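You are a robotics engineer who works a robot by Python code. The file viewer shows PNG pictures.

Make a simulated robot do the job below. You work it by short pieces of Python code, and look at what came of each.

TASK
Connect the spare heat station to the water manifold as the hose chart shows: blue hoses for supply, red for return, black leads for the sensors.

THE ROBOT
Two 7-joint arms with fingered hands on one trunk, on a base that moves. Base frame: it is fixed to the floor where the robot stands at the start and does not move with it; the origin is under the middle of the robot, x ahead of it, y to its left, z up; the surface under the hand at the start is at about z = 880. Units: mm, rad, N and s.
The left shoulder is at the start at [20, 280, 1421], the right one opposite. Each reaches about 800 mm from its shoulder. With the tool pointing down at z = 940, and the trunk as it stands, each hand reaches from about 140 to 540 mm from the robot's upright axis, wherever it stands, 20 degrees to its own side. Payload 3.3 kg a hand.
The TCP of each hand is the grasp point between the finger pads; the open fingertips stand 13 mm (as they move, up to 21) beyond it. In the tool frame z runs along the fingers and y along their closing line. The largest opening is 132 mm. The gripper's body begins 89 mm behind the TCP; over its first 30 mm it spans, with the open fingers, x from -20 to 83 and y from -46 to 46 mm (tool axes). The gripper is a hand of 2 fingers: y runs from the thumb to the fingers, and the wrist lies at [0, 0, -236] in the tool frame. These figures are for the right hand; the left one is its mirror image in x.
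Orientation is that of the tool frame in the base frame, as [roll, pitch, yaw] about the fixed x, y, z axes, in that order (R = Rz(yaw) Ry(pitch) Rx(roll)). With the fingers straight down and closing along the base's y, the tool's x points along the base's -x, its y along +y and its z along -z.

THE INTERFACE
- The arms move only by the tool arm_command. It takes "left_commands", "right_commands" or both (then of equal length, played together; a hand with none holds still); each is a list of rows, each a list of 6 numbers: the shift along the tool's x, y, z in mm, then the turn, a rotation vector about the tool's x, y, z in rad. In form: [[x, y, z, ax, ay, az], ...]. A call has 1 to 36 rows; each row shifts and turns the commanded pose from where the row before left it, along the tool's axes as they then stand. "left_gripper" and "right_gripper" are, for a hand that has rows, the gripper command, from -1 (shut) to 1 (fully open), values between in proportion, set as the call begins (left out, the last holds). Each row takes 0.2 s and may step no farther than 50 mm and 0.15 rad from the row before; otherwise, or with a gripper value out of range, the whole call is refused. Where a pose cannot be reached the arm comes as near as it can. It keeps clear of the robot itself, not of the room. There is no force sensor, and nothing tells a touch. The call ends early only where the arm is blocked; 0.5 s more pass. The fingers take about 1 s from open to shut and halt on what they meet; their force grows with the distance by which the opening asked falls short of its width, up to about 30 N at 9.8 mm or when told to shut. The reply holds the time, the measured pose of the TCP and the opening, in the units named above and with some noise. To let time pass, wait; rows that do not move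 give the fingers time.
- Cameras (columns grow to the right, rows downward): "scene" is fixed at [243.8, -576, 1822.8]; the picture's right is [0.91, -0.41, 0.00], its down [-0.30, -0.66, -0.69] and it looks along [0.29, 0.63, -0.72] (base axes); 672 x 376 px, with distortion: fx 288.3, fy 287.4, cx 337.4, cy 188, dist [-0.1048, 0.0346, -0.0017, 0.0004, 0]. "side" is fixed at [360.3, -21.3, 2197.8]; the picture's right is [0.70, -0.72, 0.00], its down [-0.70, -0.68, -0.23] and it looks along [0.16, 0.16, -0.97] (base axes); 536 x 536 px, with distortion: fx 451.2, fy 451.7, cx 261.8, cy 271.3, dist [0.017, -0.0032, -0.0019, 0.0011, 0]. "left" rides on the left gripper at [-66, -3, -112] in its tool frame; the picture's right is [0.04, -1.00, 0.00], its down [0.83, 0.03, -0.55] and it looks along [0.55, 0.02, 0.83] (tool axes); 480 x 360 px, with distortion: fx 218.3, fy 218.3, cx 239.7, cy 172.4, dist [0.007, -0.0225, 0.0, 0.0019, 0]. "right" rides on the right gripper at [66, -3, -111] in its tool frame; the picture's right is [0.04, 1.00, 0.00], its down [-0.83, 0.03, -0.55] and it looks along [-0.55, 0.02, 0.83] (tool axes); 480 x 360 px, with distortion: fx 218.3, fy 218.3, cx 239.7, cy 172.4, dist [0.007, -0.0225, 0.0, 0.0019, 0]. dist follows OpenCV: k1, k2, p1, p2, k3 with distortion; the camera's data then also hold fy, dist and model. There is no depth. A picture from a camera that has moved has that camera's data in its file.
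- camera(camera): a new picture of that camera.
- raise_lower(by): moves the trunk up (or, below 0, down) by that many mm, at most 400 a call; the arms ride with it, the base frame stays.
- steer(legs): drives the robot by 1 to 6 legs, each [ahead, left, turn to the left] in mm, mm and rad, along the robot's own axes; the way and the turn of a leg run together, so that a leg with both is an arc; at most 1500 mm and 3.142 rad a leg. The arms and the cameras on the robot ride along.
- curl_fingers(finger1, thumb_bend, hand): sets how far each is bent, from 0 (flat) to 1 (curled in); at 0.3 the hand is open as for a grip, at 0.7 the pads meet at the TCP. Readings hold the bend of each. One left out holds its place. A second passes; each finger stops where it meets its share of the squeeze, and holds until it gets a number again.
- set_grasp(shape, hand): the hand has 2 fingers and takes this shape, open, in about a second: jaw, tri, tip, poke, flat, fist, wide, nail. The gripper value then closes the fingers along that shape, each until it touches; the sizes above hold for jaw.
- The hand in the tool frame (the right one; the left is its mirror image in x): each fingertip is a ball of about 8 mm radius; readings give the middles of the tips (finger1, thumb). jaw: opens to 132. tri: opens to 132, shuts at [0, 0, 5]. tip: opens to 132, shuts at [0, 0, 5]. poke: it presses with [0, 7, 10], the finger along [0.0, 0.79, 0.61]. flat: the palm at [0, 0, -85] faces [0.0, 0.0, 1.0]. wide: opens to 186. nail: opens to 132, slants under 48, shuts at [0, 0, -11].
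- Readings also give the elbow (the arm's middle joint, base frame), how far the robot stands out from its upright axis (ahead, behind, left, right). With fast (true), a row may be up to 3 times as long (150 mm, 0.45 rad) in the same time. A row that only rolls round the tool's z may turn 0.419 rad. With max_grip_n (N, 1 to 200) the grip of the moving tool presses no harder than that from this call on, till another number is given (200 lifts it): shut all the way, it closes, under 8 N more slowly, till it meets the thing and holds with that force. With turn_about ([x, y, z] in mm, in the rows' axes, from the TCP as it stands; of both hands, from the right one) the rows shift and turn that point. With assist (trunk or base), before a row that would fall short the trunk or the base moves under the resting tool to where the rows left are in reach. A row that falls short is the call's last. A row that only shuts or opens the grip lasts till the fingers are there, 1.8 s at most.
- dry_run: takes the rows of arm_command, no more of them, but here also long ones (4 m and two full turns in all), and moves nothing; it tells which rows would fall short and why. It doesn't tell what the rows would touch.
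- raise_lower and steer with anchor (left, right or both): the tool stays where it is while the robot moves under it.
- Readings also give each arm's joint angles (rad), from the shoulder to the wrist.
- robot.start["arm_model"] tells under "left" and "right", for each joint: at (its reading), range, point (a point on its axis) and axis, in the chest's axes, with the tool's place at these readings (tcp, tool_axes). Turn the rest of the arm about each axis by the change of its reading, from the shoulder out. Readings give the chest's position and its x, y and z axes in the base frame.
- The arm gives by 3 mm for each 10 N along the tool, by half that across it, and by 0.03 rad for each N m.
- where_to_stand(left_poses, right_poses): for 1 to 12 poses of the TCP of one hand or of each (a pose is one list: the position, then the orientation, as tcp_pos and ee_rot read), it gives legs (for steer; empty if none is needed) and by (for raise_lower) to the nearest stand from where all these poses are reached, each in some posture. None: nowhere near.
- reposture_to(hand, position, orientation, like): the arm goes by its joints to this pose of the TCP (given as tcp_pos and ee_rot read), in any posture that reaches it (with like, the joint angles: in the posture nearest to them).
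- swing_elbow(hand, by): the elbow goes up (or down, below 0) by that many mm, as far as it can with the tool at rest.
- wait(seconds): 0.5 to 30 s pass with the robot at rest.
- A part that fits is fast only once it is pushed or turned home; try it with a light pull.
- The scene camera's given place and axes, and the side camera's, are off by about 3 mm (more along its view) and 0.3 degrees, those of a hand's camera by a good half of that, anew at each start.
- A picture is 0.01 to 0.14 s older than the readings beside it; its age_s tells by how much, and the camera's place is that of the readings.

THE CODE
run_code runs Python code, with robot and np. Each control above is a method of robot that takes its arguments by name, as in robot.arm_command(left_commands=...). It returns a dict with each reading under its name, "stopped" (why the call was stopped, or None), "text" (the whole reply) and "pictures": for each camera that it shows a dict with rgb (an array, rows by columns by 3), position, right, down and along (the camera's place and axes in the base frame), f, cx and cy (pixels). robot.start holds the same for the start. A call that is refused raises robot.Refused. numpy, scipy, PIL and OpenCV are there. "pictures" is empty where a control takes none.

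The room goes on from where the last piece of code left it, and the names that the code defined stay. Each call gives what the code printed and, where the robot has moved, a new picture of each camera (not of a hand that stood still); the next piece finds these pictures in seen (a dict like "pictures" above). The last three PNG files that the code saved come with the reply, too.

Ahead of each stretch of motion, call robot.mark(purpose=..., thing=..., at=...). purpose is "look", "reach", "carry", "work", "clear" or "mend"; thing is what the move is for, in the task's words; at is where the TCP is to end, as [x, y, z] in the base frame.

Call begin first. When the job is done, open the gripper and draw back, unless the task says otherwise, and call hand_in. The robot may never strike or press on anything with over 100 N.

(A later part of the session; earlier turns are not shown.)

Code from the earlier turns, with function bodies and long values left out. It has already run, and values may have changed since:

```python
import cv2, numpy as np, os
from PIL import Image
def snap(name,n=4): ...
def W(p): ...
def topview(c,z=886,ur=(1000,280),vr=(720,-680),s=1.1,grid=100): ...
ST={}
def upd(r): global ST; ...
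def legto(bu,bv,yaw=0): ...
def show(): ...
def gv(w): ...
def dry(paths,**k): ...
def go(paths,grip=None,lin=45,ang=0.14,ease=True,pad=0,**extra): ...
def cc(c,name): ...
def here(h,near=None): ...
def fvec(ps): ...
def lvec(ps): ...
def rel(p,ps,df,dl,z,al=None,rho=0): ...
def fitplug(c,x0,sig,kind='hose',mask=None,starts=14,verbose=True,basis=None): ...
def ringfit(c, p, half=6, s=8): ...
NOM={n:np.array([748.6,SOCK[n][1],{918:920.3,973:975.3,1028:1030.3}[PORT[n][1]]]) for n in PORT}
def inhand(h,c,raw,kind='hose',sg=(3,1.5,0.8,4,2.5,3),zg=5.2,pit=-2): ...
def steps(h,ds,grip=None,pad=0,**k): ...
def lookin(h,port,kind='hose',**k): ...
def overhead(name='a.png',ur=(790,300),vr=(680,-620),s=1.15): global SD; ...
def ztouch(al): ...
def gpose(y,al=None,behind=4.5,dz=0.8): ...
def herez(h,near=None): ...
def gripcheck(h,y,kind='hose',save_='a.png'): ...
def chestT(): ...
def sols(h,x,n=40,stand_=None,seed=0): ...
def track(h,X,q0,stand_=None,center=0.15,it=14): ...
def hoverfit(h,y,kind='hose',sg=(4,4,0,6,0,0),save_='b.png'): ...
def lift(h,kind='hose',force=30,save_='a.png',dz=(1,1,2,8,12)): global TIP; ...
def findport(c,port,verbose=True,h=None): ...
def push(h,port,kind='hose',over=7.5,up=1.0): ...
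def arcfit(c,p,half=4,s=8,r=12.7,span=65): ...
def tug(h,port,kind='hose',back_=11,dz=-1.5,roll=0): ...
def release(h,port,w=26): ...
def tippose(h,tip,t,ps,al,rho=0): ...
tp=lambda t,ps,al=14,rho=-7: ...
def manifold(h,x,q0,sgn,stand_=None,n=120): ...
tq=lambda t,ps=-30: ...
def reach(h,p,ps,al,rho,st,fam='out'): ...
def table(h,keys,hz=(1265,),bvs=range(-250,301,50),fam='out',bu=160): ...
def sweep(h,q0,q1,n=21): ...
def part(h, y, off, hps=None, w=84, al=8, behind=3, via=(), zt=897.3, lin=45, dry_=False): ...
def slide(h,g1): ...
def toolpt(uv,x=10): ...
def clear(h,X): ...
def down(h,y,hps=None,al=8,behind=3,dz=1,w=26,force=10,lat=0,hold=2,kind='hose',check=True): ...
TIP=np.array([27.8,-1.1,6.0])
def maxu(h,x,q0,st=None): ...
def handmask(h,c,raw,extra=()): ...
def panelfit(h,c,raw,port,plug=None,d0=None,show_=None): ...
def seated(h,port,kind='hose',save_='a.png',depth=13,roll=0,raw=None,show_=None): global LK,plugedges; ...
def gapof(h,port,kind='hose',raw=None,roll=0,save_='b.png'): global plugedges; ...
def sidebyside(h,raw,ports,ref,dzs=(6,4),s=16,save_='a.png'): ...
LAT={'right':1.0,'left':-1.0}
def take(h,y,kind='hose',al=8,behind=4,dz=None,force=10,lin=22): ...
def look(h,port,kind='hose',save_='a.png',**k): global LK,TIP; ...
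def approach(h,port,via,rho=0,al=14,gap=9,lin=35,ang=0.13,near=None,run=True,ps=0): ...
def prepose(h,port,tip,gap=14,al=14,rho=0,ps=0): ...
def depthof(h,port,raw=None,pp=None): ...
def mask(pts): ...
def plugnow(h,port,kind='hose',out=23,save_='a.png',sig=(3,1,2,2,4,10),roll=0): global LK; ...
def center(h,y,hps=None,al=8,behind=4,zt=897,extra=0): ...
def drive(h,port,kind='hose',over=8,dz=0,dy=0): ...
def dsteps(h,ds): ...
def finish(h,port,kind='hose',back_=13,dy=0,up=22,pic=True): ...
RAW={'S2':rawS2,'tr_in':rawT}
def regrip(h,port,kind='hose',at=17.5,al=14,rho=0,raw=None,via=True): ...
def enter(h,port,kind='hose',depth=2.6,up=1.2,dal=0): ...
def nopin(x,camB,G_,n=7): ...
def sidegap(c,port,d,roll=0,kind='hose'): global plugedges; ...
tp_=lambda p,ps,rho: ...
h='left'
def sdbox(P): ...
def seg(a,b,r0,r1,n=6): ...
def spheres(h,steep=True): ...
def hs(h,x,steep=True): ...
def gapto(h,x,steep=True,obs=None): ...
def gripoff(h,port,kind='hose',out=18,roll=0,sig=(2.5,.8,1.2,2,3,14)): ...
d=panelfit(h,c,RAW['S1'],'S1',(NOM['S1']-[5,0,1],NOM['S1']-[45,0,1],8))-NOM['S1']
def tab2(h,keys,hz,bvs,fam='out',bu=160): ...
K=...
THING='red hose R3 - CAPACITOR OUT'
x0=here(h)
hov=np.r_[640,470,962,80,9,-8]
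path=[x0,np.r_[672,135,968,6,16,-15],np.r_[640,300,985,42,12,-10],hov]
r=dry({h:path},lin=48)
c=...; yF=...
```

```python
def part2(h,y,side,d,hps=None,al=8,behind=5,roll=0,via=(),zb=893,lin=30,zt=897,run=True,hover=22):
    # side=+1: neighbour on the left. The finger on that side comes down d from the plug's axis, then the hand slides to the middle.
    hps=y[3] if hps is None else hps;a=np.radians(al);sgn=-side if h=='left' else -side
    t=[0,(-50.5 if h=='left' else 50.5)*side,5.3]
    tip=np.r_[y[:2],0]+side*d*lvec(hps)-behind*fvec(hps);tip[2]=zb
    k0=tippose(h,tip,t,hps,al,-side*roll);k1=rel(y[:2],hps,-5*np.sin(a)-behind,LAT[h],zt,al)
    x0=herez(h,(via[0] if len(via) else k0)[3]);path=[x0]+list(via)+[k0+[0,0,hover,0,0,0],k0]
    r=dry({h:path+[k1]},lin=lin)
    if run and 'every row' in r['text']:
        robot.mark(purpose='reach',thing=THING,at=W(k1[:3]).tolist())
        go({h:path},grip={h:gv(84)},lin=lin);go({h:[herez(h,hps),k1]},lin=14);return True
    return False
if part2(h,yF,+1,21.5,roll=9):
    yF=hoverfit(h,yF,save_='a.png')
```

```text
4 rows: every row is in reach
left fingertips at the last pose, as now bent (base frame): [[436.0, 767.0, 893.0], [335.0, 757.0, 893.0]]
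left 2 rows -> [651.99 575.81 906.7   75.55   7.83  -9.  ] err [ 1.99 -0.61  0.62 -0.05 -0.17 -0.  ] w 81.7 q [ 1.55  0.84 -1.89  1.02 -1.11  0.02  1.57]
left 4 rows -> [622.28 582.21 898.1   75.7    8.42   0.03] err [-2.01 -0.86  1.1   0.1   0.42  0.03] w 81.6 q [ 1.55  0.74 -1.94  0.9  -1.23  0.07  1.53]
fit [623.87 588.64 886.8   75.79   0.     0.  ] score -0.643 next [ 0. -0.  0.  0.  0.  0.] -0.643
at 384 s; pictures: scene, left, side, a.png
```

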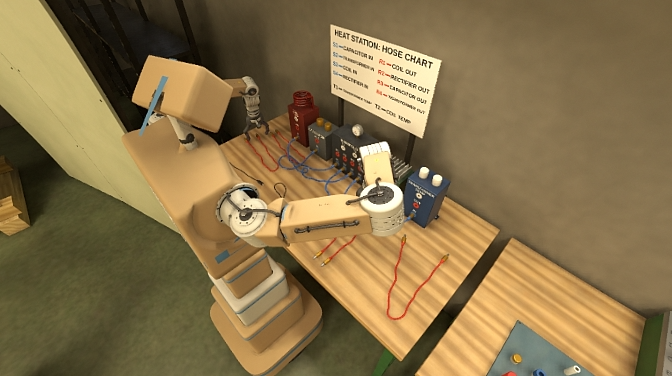

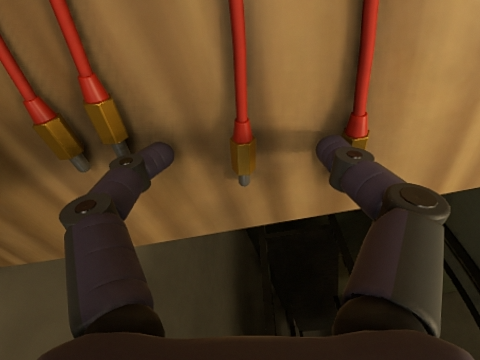

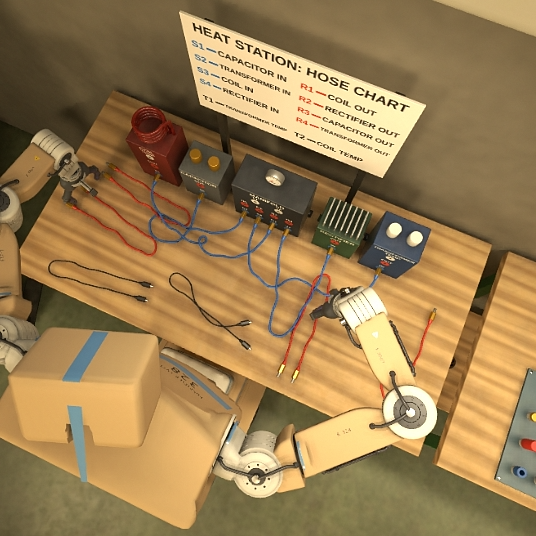

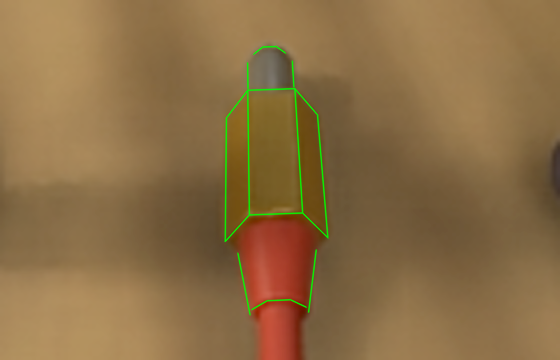

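```python
down(h,yF,behind=5,dz=-0.3,lat=LAT[h],check=False)
robot.mark(purpose='carry',thing=THING,at=W([715,5,965]).tolist())
lift(h,'hose');print(TIP)
```

```text
down [625.35 583.16 876.43  75.77   7.63  -0.1 ] err [ 1.33 -2.01 -0.29 -0.02 -0.37 -0.1 ] [[-0.1, 19.9, -12.0], [0.9, -21.0, -11.9]]
shut w 15.4 [[1.4, 14.9, -10.9], [-0.7, -15.4, -11.4]] t 386.6
steps [624.64 584.55 899.03  75.81   7.61  -0.1 ] moved [-0.74  1.53 22.08  0.   -0.02 -0.04] asked [ 0.  0. 24.  0.  0.  0.] w 7.8 t 388.3
fit [624.21 588.67 906.33  75.46   5.27  -3.56] score -0.695 next [ 0.05  0.29 -0.29 -0.04  0.25  0.15] -0.695
 in hand (fwd,left,up) [4.81 1.41 6.72] yaw/pitch/roll [-0.35 -2.34 -3.51] tip [30.79  1.25  5.66]
[[0.0, 10.4, -11.8], [-0.2, -12.8, -12.2]]
[30.79  1.25  5.66]
at 388 s; pictures: scene, left, side, a.png
```

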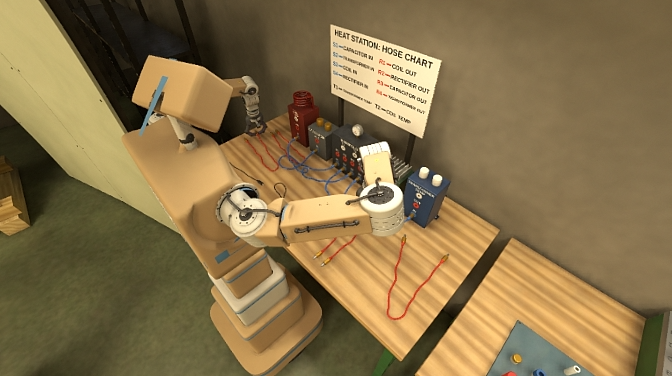

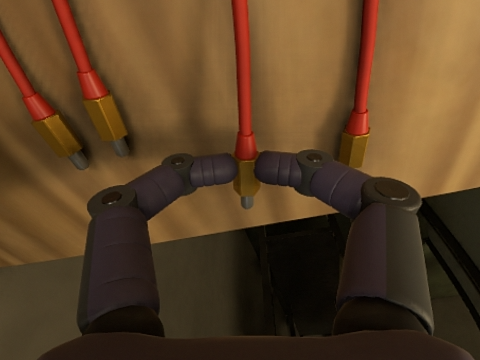

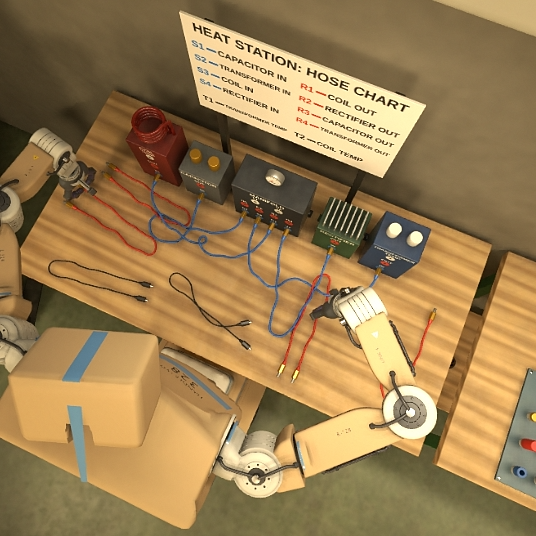

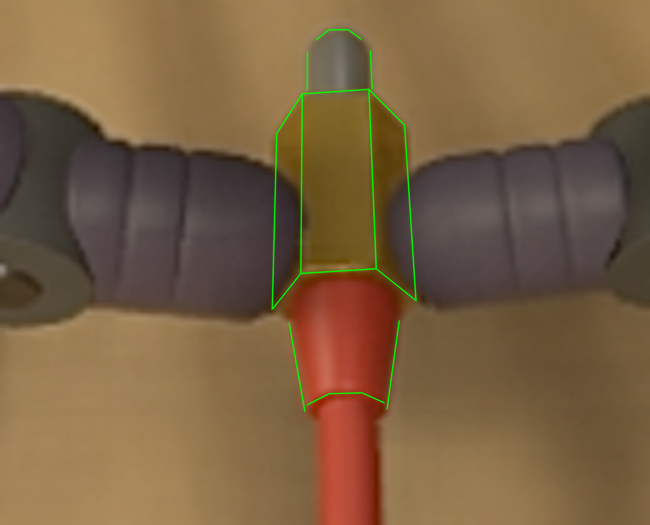

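```python
x0=here(h);path=[x0,np.r_[636,568,950,62,9,0],np.r_[656,490,992,25,11,0],np.r_[655,400,1000,2,13,0]]
r=dry({h:path},lin=40)
if 'every row' in r['text']:
    go({h:path},lin=40)
    overhead('b.png',(790,400),(680,-100),1.5)
```

```text
11 rows: every row is in reach
left fingertips at the last pose, as now bent (base frame): [[478.0, 587.0, 1011.0], [469.0, 609.0, 1012.0]]
left 11 rows -> [ 654.01  399.16 1000.6     2.2    13.01    0.31] err [-0.99 -0.84  0.6   0.2   0.01  0.31] w 7.3 q [ 1.88  0.67 -1.97  1.53 -1.23  0.06  0.9 ]
at 391 s; pictures: scene, left, side, b.png
```

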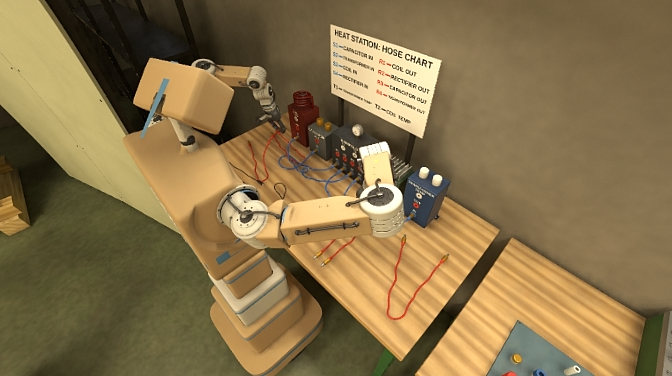

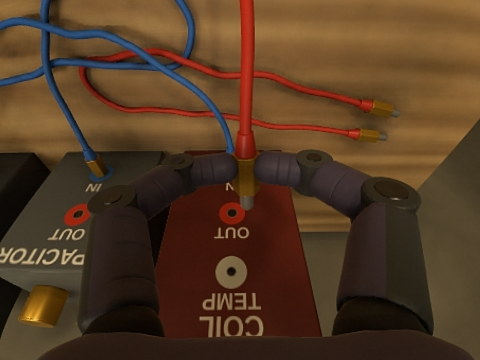

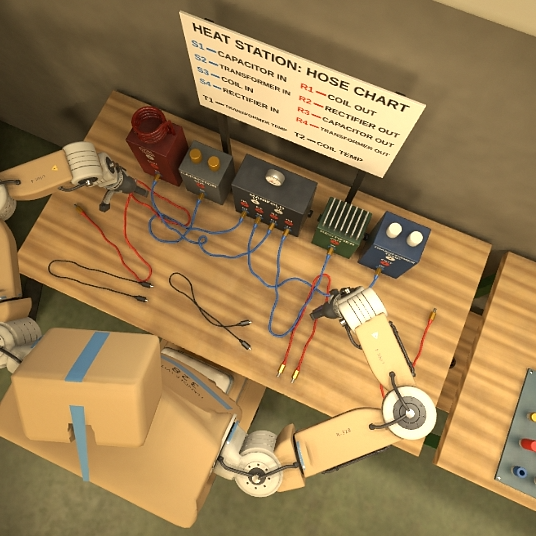

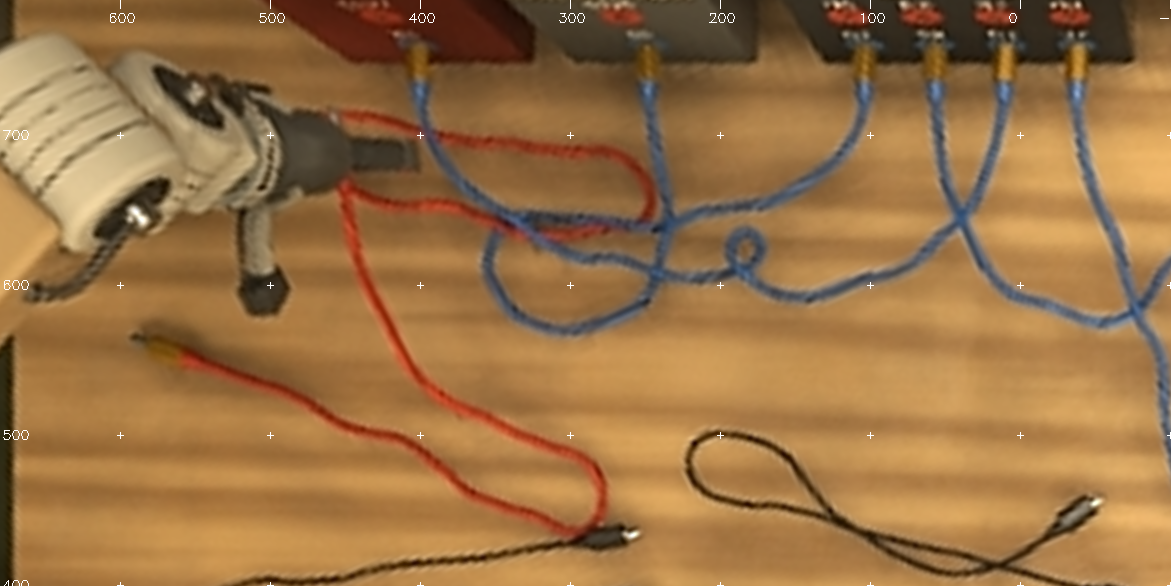

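```python
x0=here(h);path=[x0,np.r_[664,380,1040,0,14,0],np.r_[668,335,1062,0,14,0]]
r=dry({h:path},lin=40)
if 'every row' in r['text']:
    go({h:path},lin=40)
    upd(robot.steer(legs=[legto(160,-170)]));show()
    overhead('b.png',(790,400),(680,-100),1.5)
```

```text
4 rows: every row is in reach
left fingertips at the last pose, as now bent (base frame): [[512.0, 532.0, 1073.0], [504.0, 555.0, 1073.0]]
left 4 rows -> [ 668.01  335.57 1060.     -0.08   13.81   -0.37] err [ 0.01  0.57 -2.   -0.08 -0.19 -0.37] w 7.3 q [ 2.01  0.48 -1.99  1.47 -1.25  0.2   0.99]
t 394.9 stand [ 159.49 -158.36   -0.05] chest [212.8, -93.1, 1274.8]
left [ 670.04  105.14 1061.6     0.36   13.75    0.03] w 7.3 q [ 2.01  0.48 -2.    1.46 -1.25  0.2   0.99] tips [[0.0, 10.4, -11.8], [-0.2, -12.8, -12.2]]
right [ 577.97 -457.81 1014.6    55.44   12.09    0.48] w 26.2 q [ 1.92  0.86 -1.9   1.83 -1.23  0.19  0.02] tips [[-0.6, 21.2, -9.9], [0.5, -21.3, -11.7]]
at 395 s; pictures: scene, right, left, side, b.png
```

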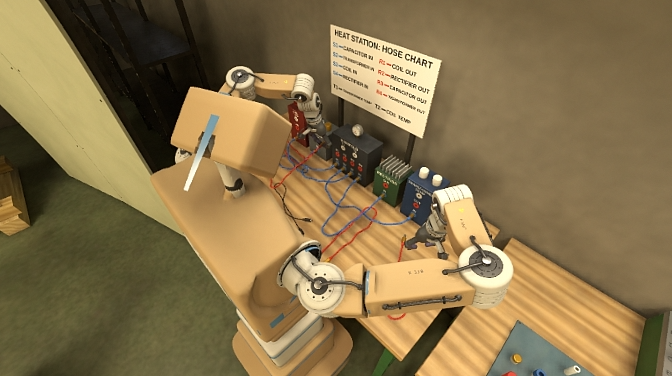

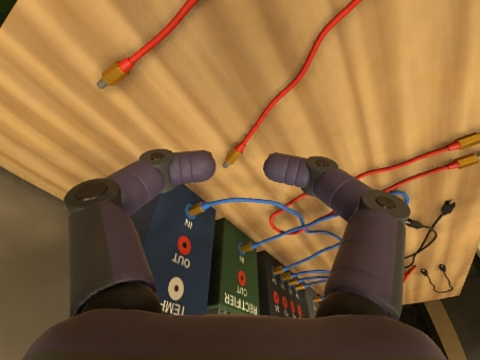

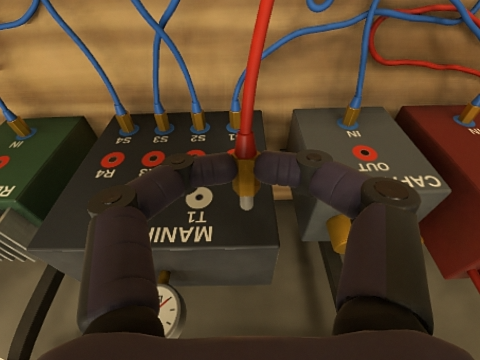

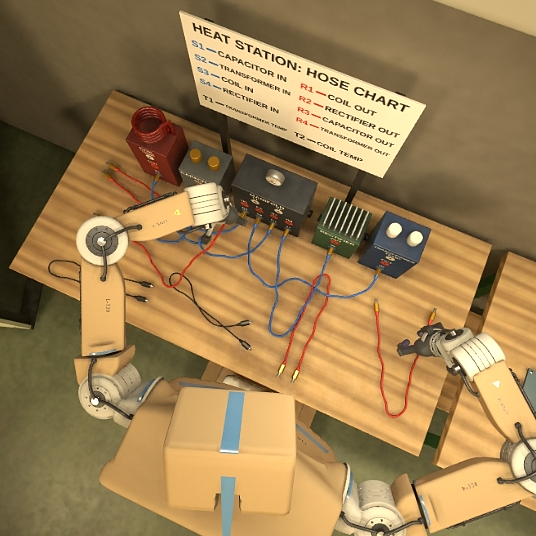

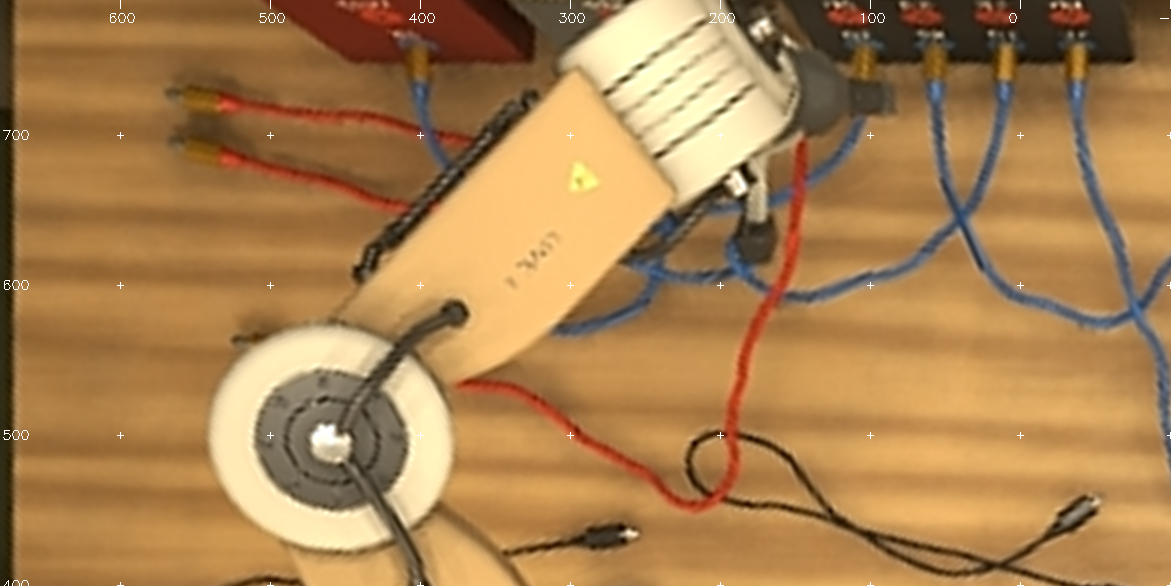

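```python
upd(robot.steer(legs=[legto(160.5,-238)]));show()
if approach(h,'R3',[],near=0,al=12.5,gap=6): look(h,'R3')
```

```text
t 396.6 stand [ 163.73 -236.68    0.07] chest [241.1, -167.7, 1275.1]
left [ 669.46   26.44 1061.2     0.5    13.75    0.14] w 7.3 q [ 2.01  0.48 -2.    1.46 -1.25  0.2   0.99] tips [[0.0, 10.4, -11.8], [-0.2, -12.8, -12.2]]
right [ 579.22 -537.92 1016.4    55.5    12.09    0.48] w 26.2 q [ 1.92  0.86 -1.9   1.83 -1.23  0.19  0.02] tips [[-0.6, 21.2, -9.9], [0.5, -21.3, -11.7]]
5 rows; clearance 28; every row is in reach
left 5 rows -> [712.75   2.72 964.    -0.14  12.83   0.09] err [-0.03 -1.22  2.13 -0.14  0.33  0.09] w 7.3 q [ 1.76  0.29 -2.06  1.1  -1.09  0.18  0.87]
fit [715.37   4.2  971.99  -0.09  13.38  -1.96] score -0.695 next [-0.06  0.01  0.04 -0.1  -0.03  0.18] -0.695
 in hand (fwd,left,up) [4.13 1.   7.28] yaw/pitch/roll [ 0.04  0.66 -2.04] tip [30.13  1.01  7.58]
panel shift [ 2.16  0.94 -1.74] pts 156 rings 8
tip->port [10.1   1.38 -4.45] plug yaw/pitch [-0.09 13.38]
at 399 s; pictures: scene, right, left, side, a.png
```

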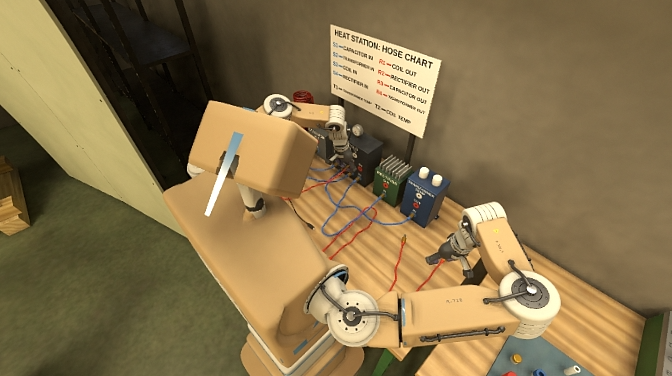

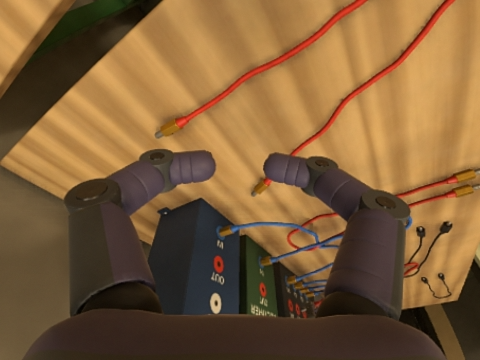

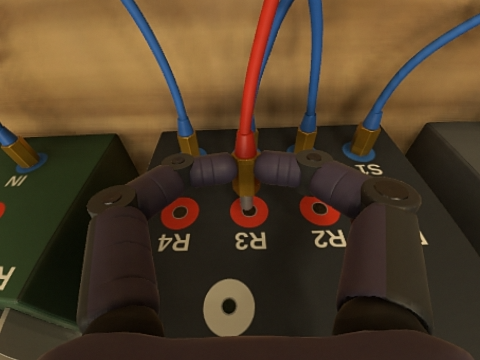

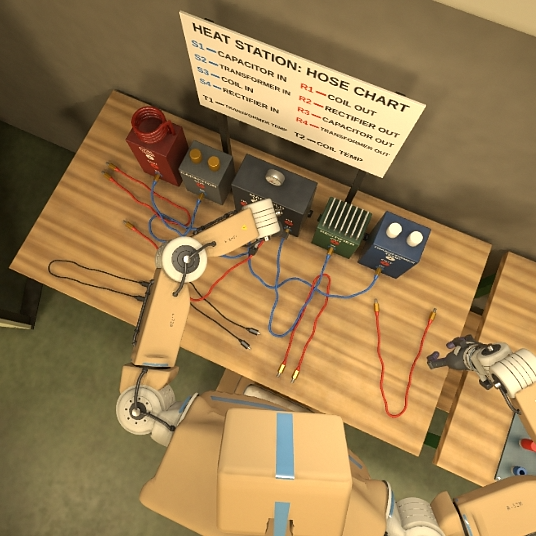

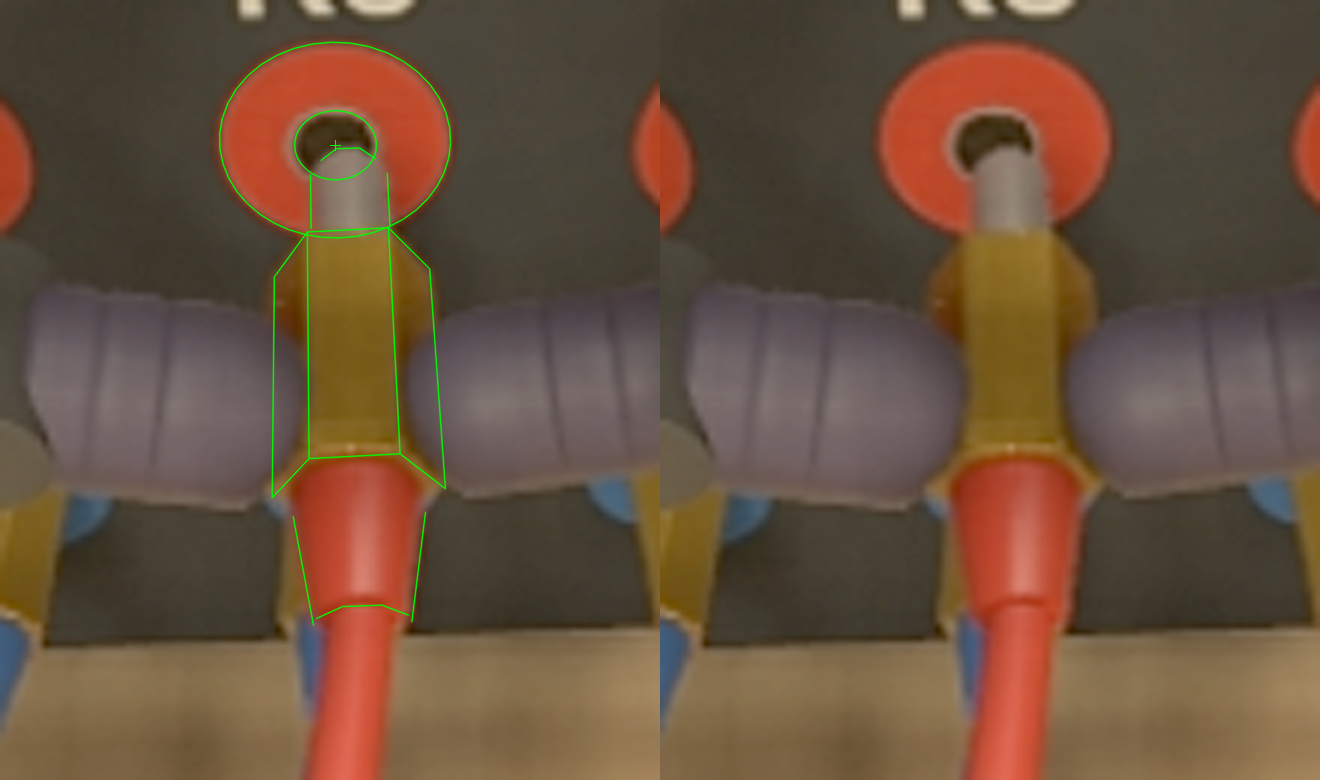

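```python
LK['d'][2]+=0.7;LK['d'][0]-=0.5
if dsteps(h,[(10,1,-4),(2.6,0,0),(0,0,8,0,-1.5,0),(8,0,0),(10,0,0)]): y=enter(h,'R3',up=2.2,dal=-1.5);print(ST['chest position'])
```

```text
every row is in reach
steps [723.01   3.53 964.08  -0.06  10.88  -0.2 ] moved [10.07  0.31  0.11  0.05 -1.83 -0.3 ] asked [12.02  1.34  3.77  0.   -1.5   0.  ] w 6.8 t 400.7
panel shift [ 1.3   0.27 -1.02] pts 156 rings 8
fit [724.06   4.85 972.98  -0.13   3.67  -2.91] score -0.652 next [ 0.02 -0.08 -0.04 -0.07  0.15 -0.79] -0.652
tip-port [ 0.1  -0.09  0.36] TCP-port [-26.89  -1.34 -10.2 ] w 6.8
[241.4, -167.5, 1276.0]
at 401 s; pictures: scene, left, side, a.png
```

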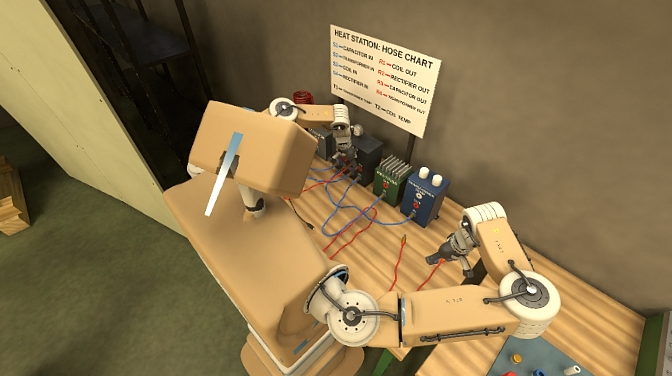

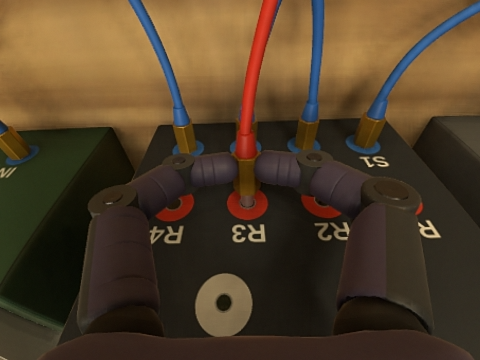

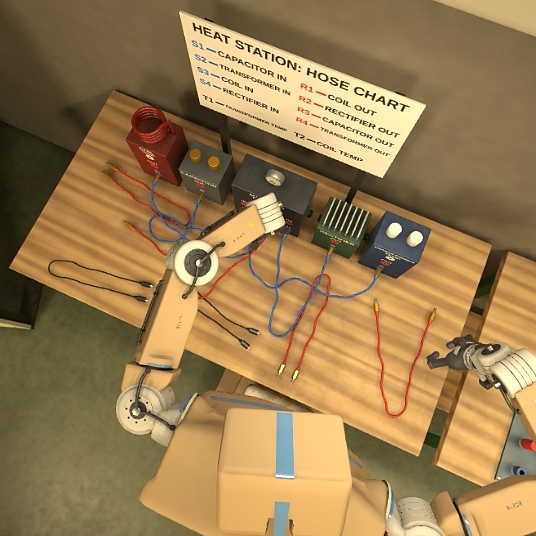

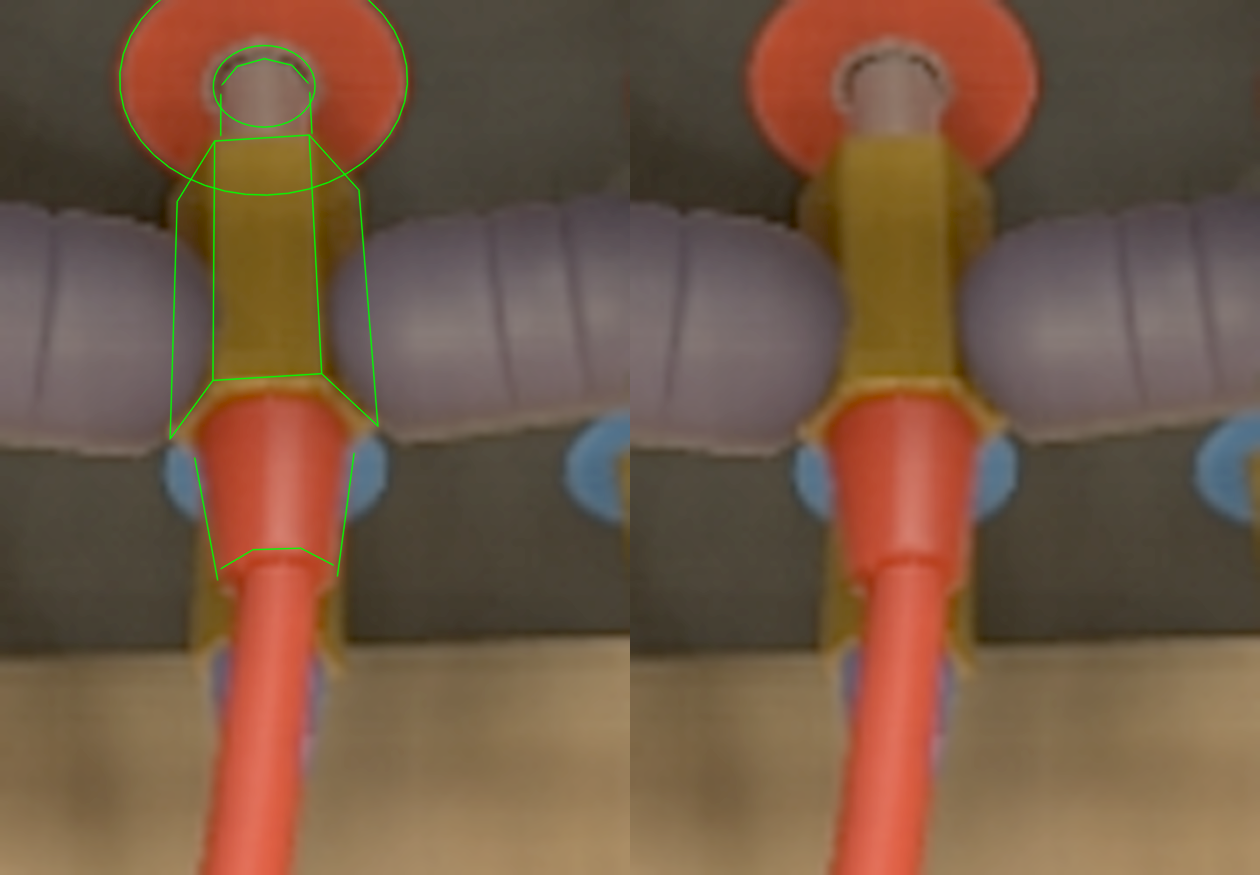

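```python
steps(h,[(2,0,0.3),(2,0,0.8),(1.5,0,0.5)],max_grip_n=30);y=gripoff(h,'R3',out=21.5,sig=(2,1,1,2,2.5,6));print(ST['chest position'])
```

```text
steps [728.02   3.95 964.68   0.08  10.75  -0.09] moved [ 5.    0.42  0.6   0.14 -0.13  0.12] asked [5.5 0.  1.6 0.  0.  0. ] w 6.5 t 401.7
panel shift [ 2.69  1.14 -1.65] pts 171 rings 8
fit [728.7    5.75 973.24   1.44   2.13   0.27] score -0.663 next [ 0.38  0.17 -0.39 -0.1  -0.45  1.71] -0.663
tip-port [3.38 0.66 0.56] TCP-port [-23.27  -1.79  -8.97] w 6.5
axis passes the hand at (fwd,left,up) [0.   1.73 8.63] -2.3 from the body centre
[240.9, -166.1, 1274.6]
at 402 s; pictures: scene, left, side, a.png
```

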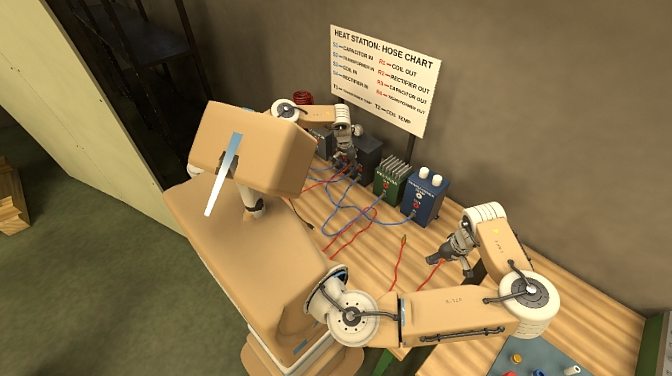

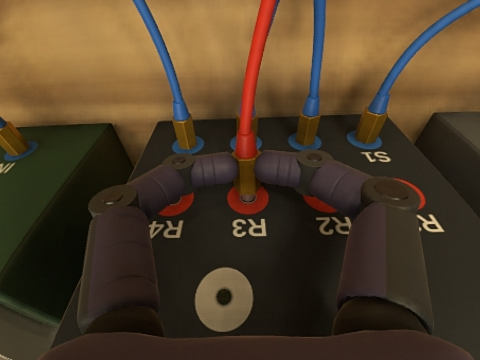

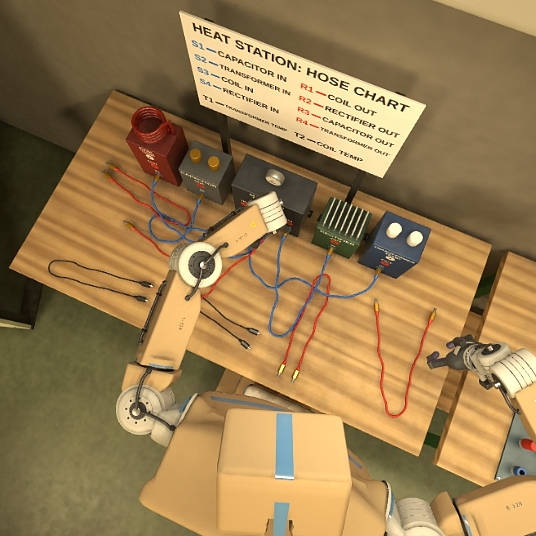

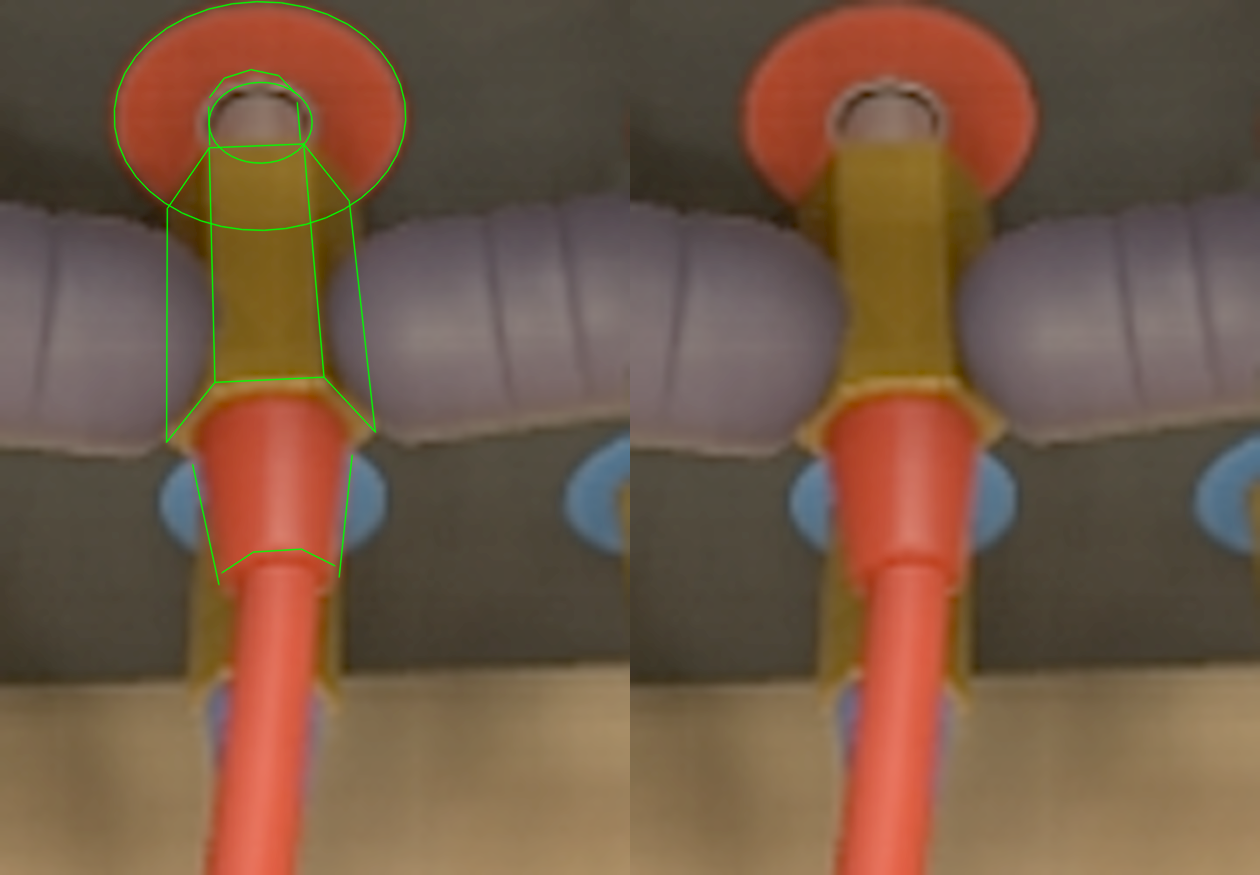

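```python
steps(h,[(2.5,0,0.6),(2.5,0,0.3),(2.5,0,0.2)],max_grip_n=30);y=gripoff(h,'R3',out=18,sig=(2.5,1,1,2,2.5,6));print(ST['chest position'])
```

```text
steps [731.6    3.62 966.61   0.    10.5   -0.16] moved [ 3.58 -0.33  1.93 -0.08 -0.25 -0.08] asked [7.5 0.  1.1 0.  0.  0. ] w 6.6 t 402.6
panel shift [ 2.19  0.77 -1.8 ] pts 182 rings 6
fit [733.14   5.05 972.41   0.09   0.46   0.49] score -0.590 next [-0.64  0.03  0.5  -0.1   0.06  0.69] -0.589
tip-port [ 8.35 -0.28 -0.88] TCP-port [-19.19  -1.75  -6.89] w 6.6
axis passes the hand at (fwd,left,up) [-0.    1.42  5.88] -2.6 from the body centre
[237.6, -168.4, 1274.5]
at 403 s; pictures: scene, left, side, a.png
```

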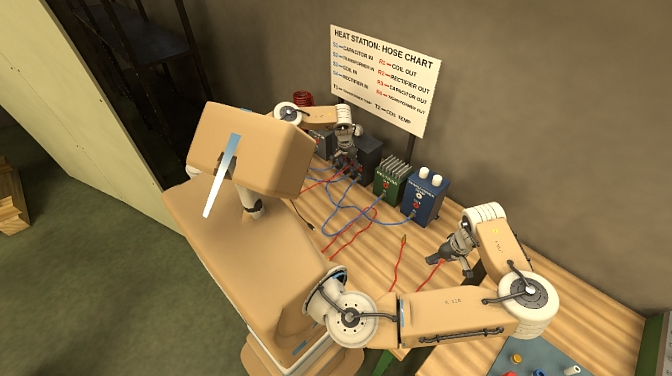

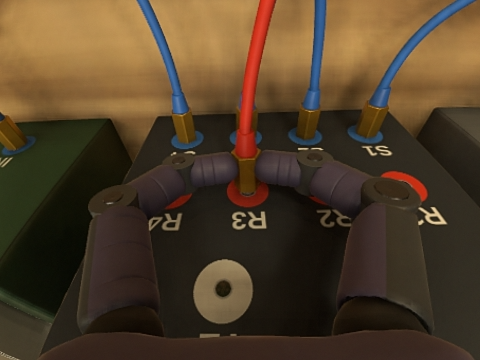

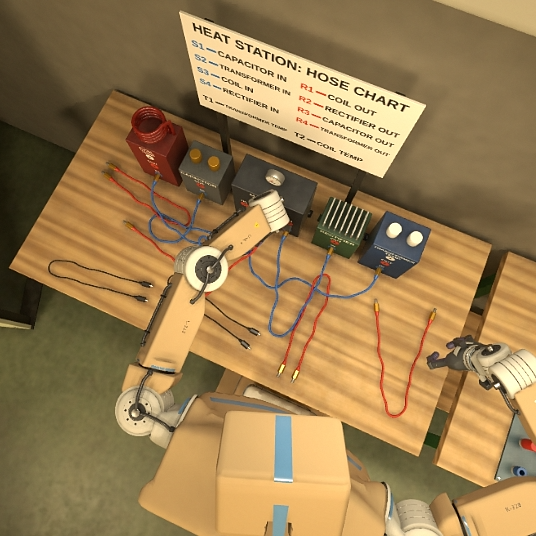

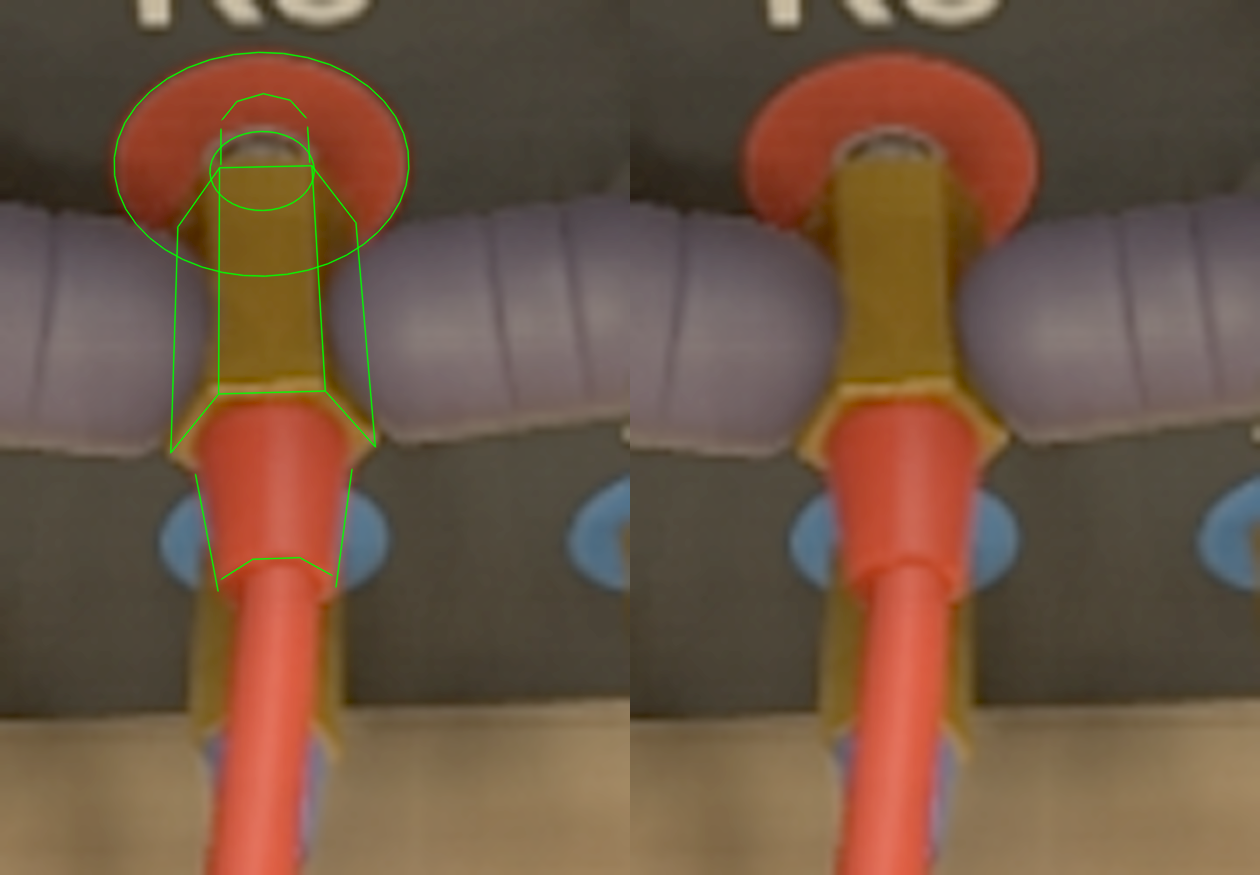

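```python
steps(h,[(2.3,0,-0.3),(2.3,0,0),(2.3,0,0),(1.6,0,0)],max_grip_n=30);y=gripoff(h,'R3',out=14,sig=(2.5,.6,.6,1.5,1.5,6));depthof(h,'R3',pp=LK['pp']);print(ST['chest position'],ST['left_joint angles'])
```

```text
steps [739.89   3.74 967.2    0.03  10.43  -0.12] moved [ 8.29  0.12  0.59  0.03 -0.07  0.04] asked [ 8.5  0.  -0.3  0.   0.   0. ] w 6.5 t 403.8
panel shift [ 2.39  0.65 -1.71] pts 186 rings 6
fit [738.77   5.29 972.67   0.39   0.34  -1.68] score -0.602 next [ 0.12 -0.02 -0.15 -0.17  0.03 -0.26] -0.602
tip-port [13.78  0.22 -0.77] TCP-port [-11.1   -1.51  -6.39] w 6.5
axis passes the hand at (fwd,left,up) [0.   1.54 5.56] 0.1 from the body centre
R3 cone starts 26.0 mm from the panel [26.  26.1 25.9]
[235.7, -169.2, 1275.1] [1.698, 0.065, -2.234, 0.613, -1.087, 0.49, 0.691]
at 404 s; pictures: scene, left, side, a.png
```

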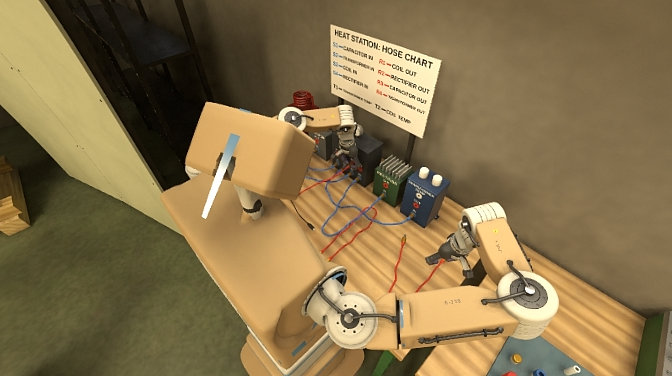

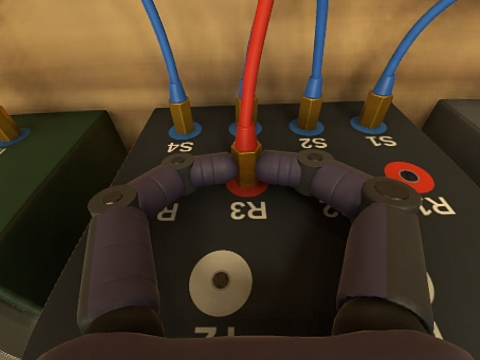

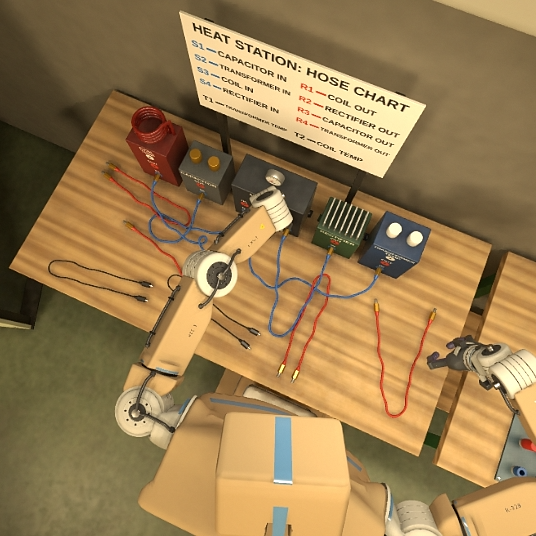

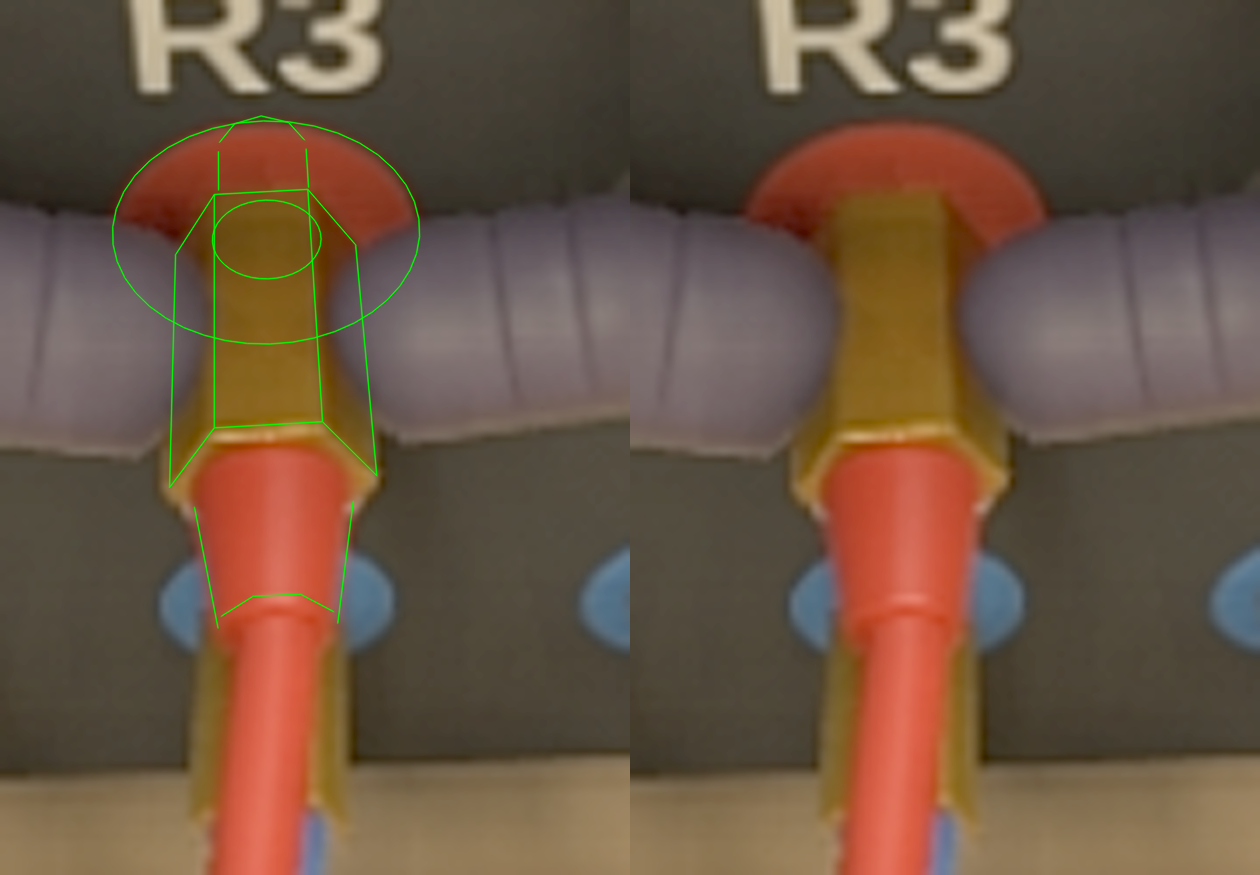

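```python
finish(h,'R3',back_=11,up=22)
sidebyside(h,RAW['R3'],['R3','S2','S4'],'R3',dzs=(5,))
overhead('b.png')
```

```text
steps [737.85   4.8  967.12  -0.04  11.31  -0.07] moved [-2.04  1.06 -0.08 -0.08  0.89  0.06] asked [-11.   0.  -1.   0.   0.   0.] w 9.4 t 404.9
steps [712.66   1.73 988.67   0.02  11.34  -0.03] moved [-25.19  -3.07  21.54   0.06   0.03   0.03] asked [-24.   0.  22.   0.   0.   0.] w 25.9 t 406.9
panel shift [ 2.89  0.5  -1.44] pts 211 rings 8
R3 cone starts 25.9 mm from the panel [25.9 26.  25.9]
panel shift [ 2.89  0.5  -1.44] pts 211 rings 8
panel shift [ 2.89  0.5  -1.44] pts 211 rings 8
at 407 s; pictures: scene, left, side, a.png, b.png
```

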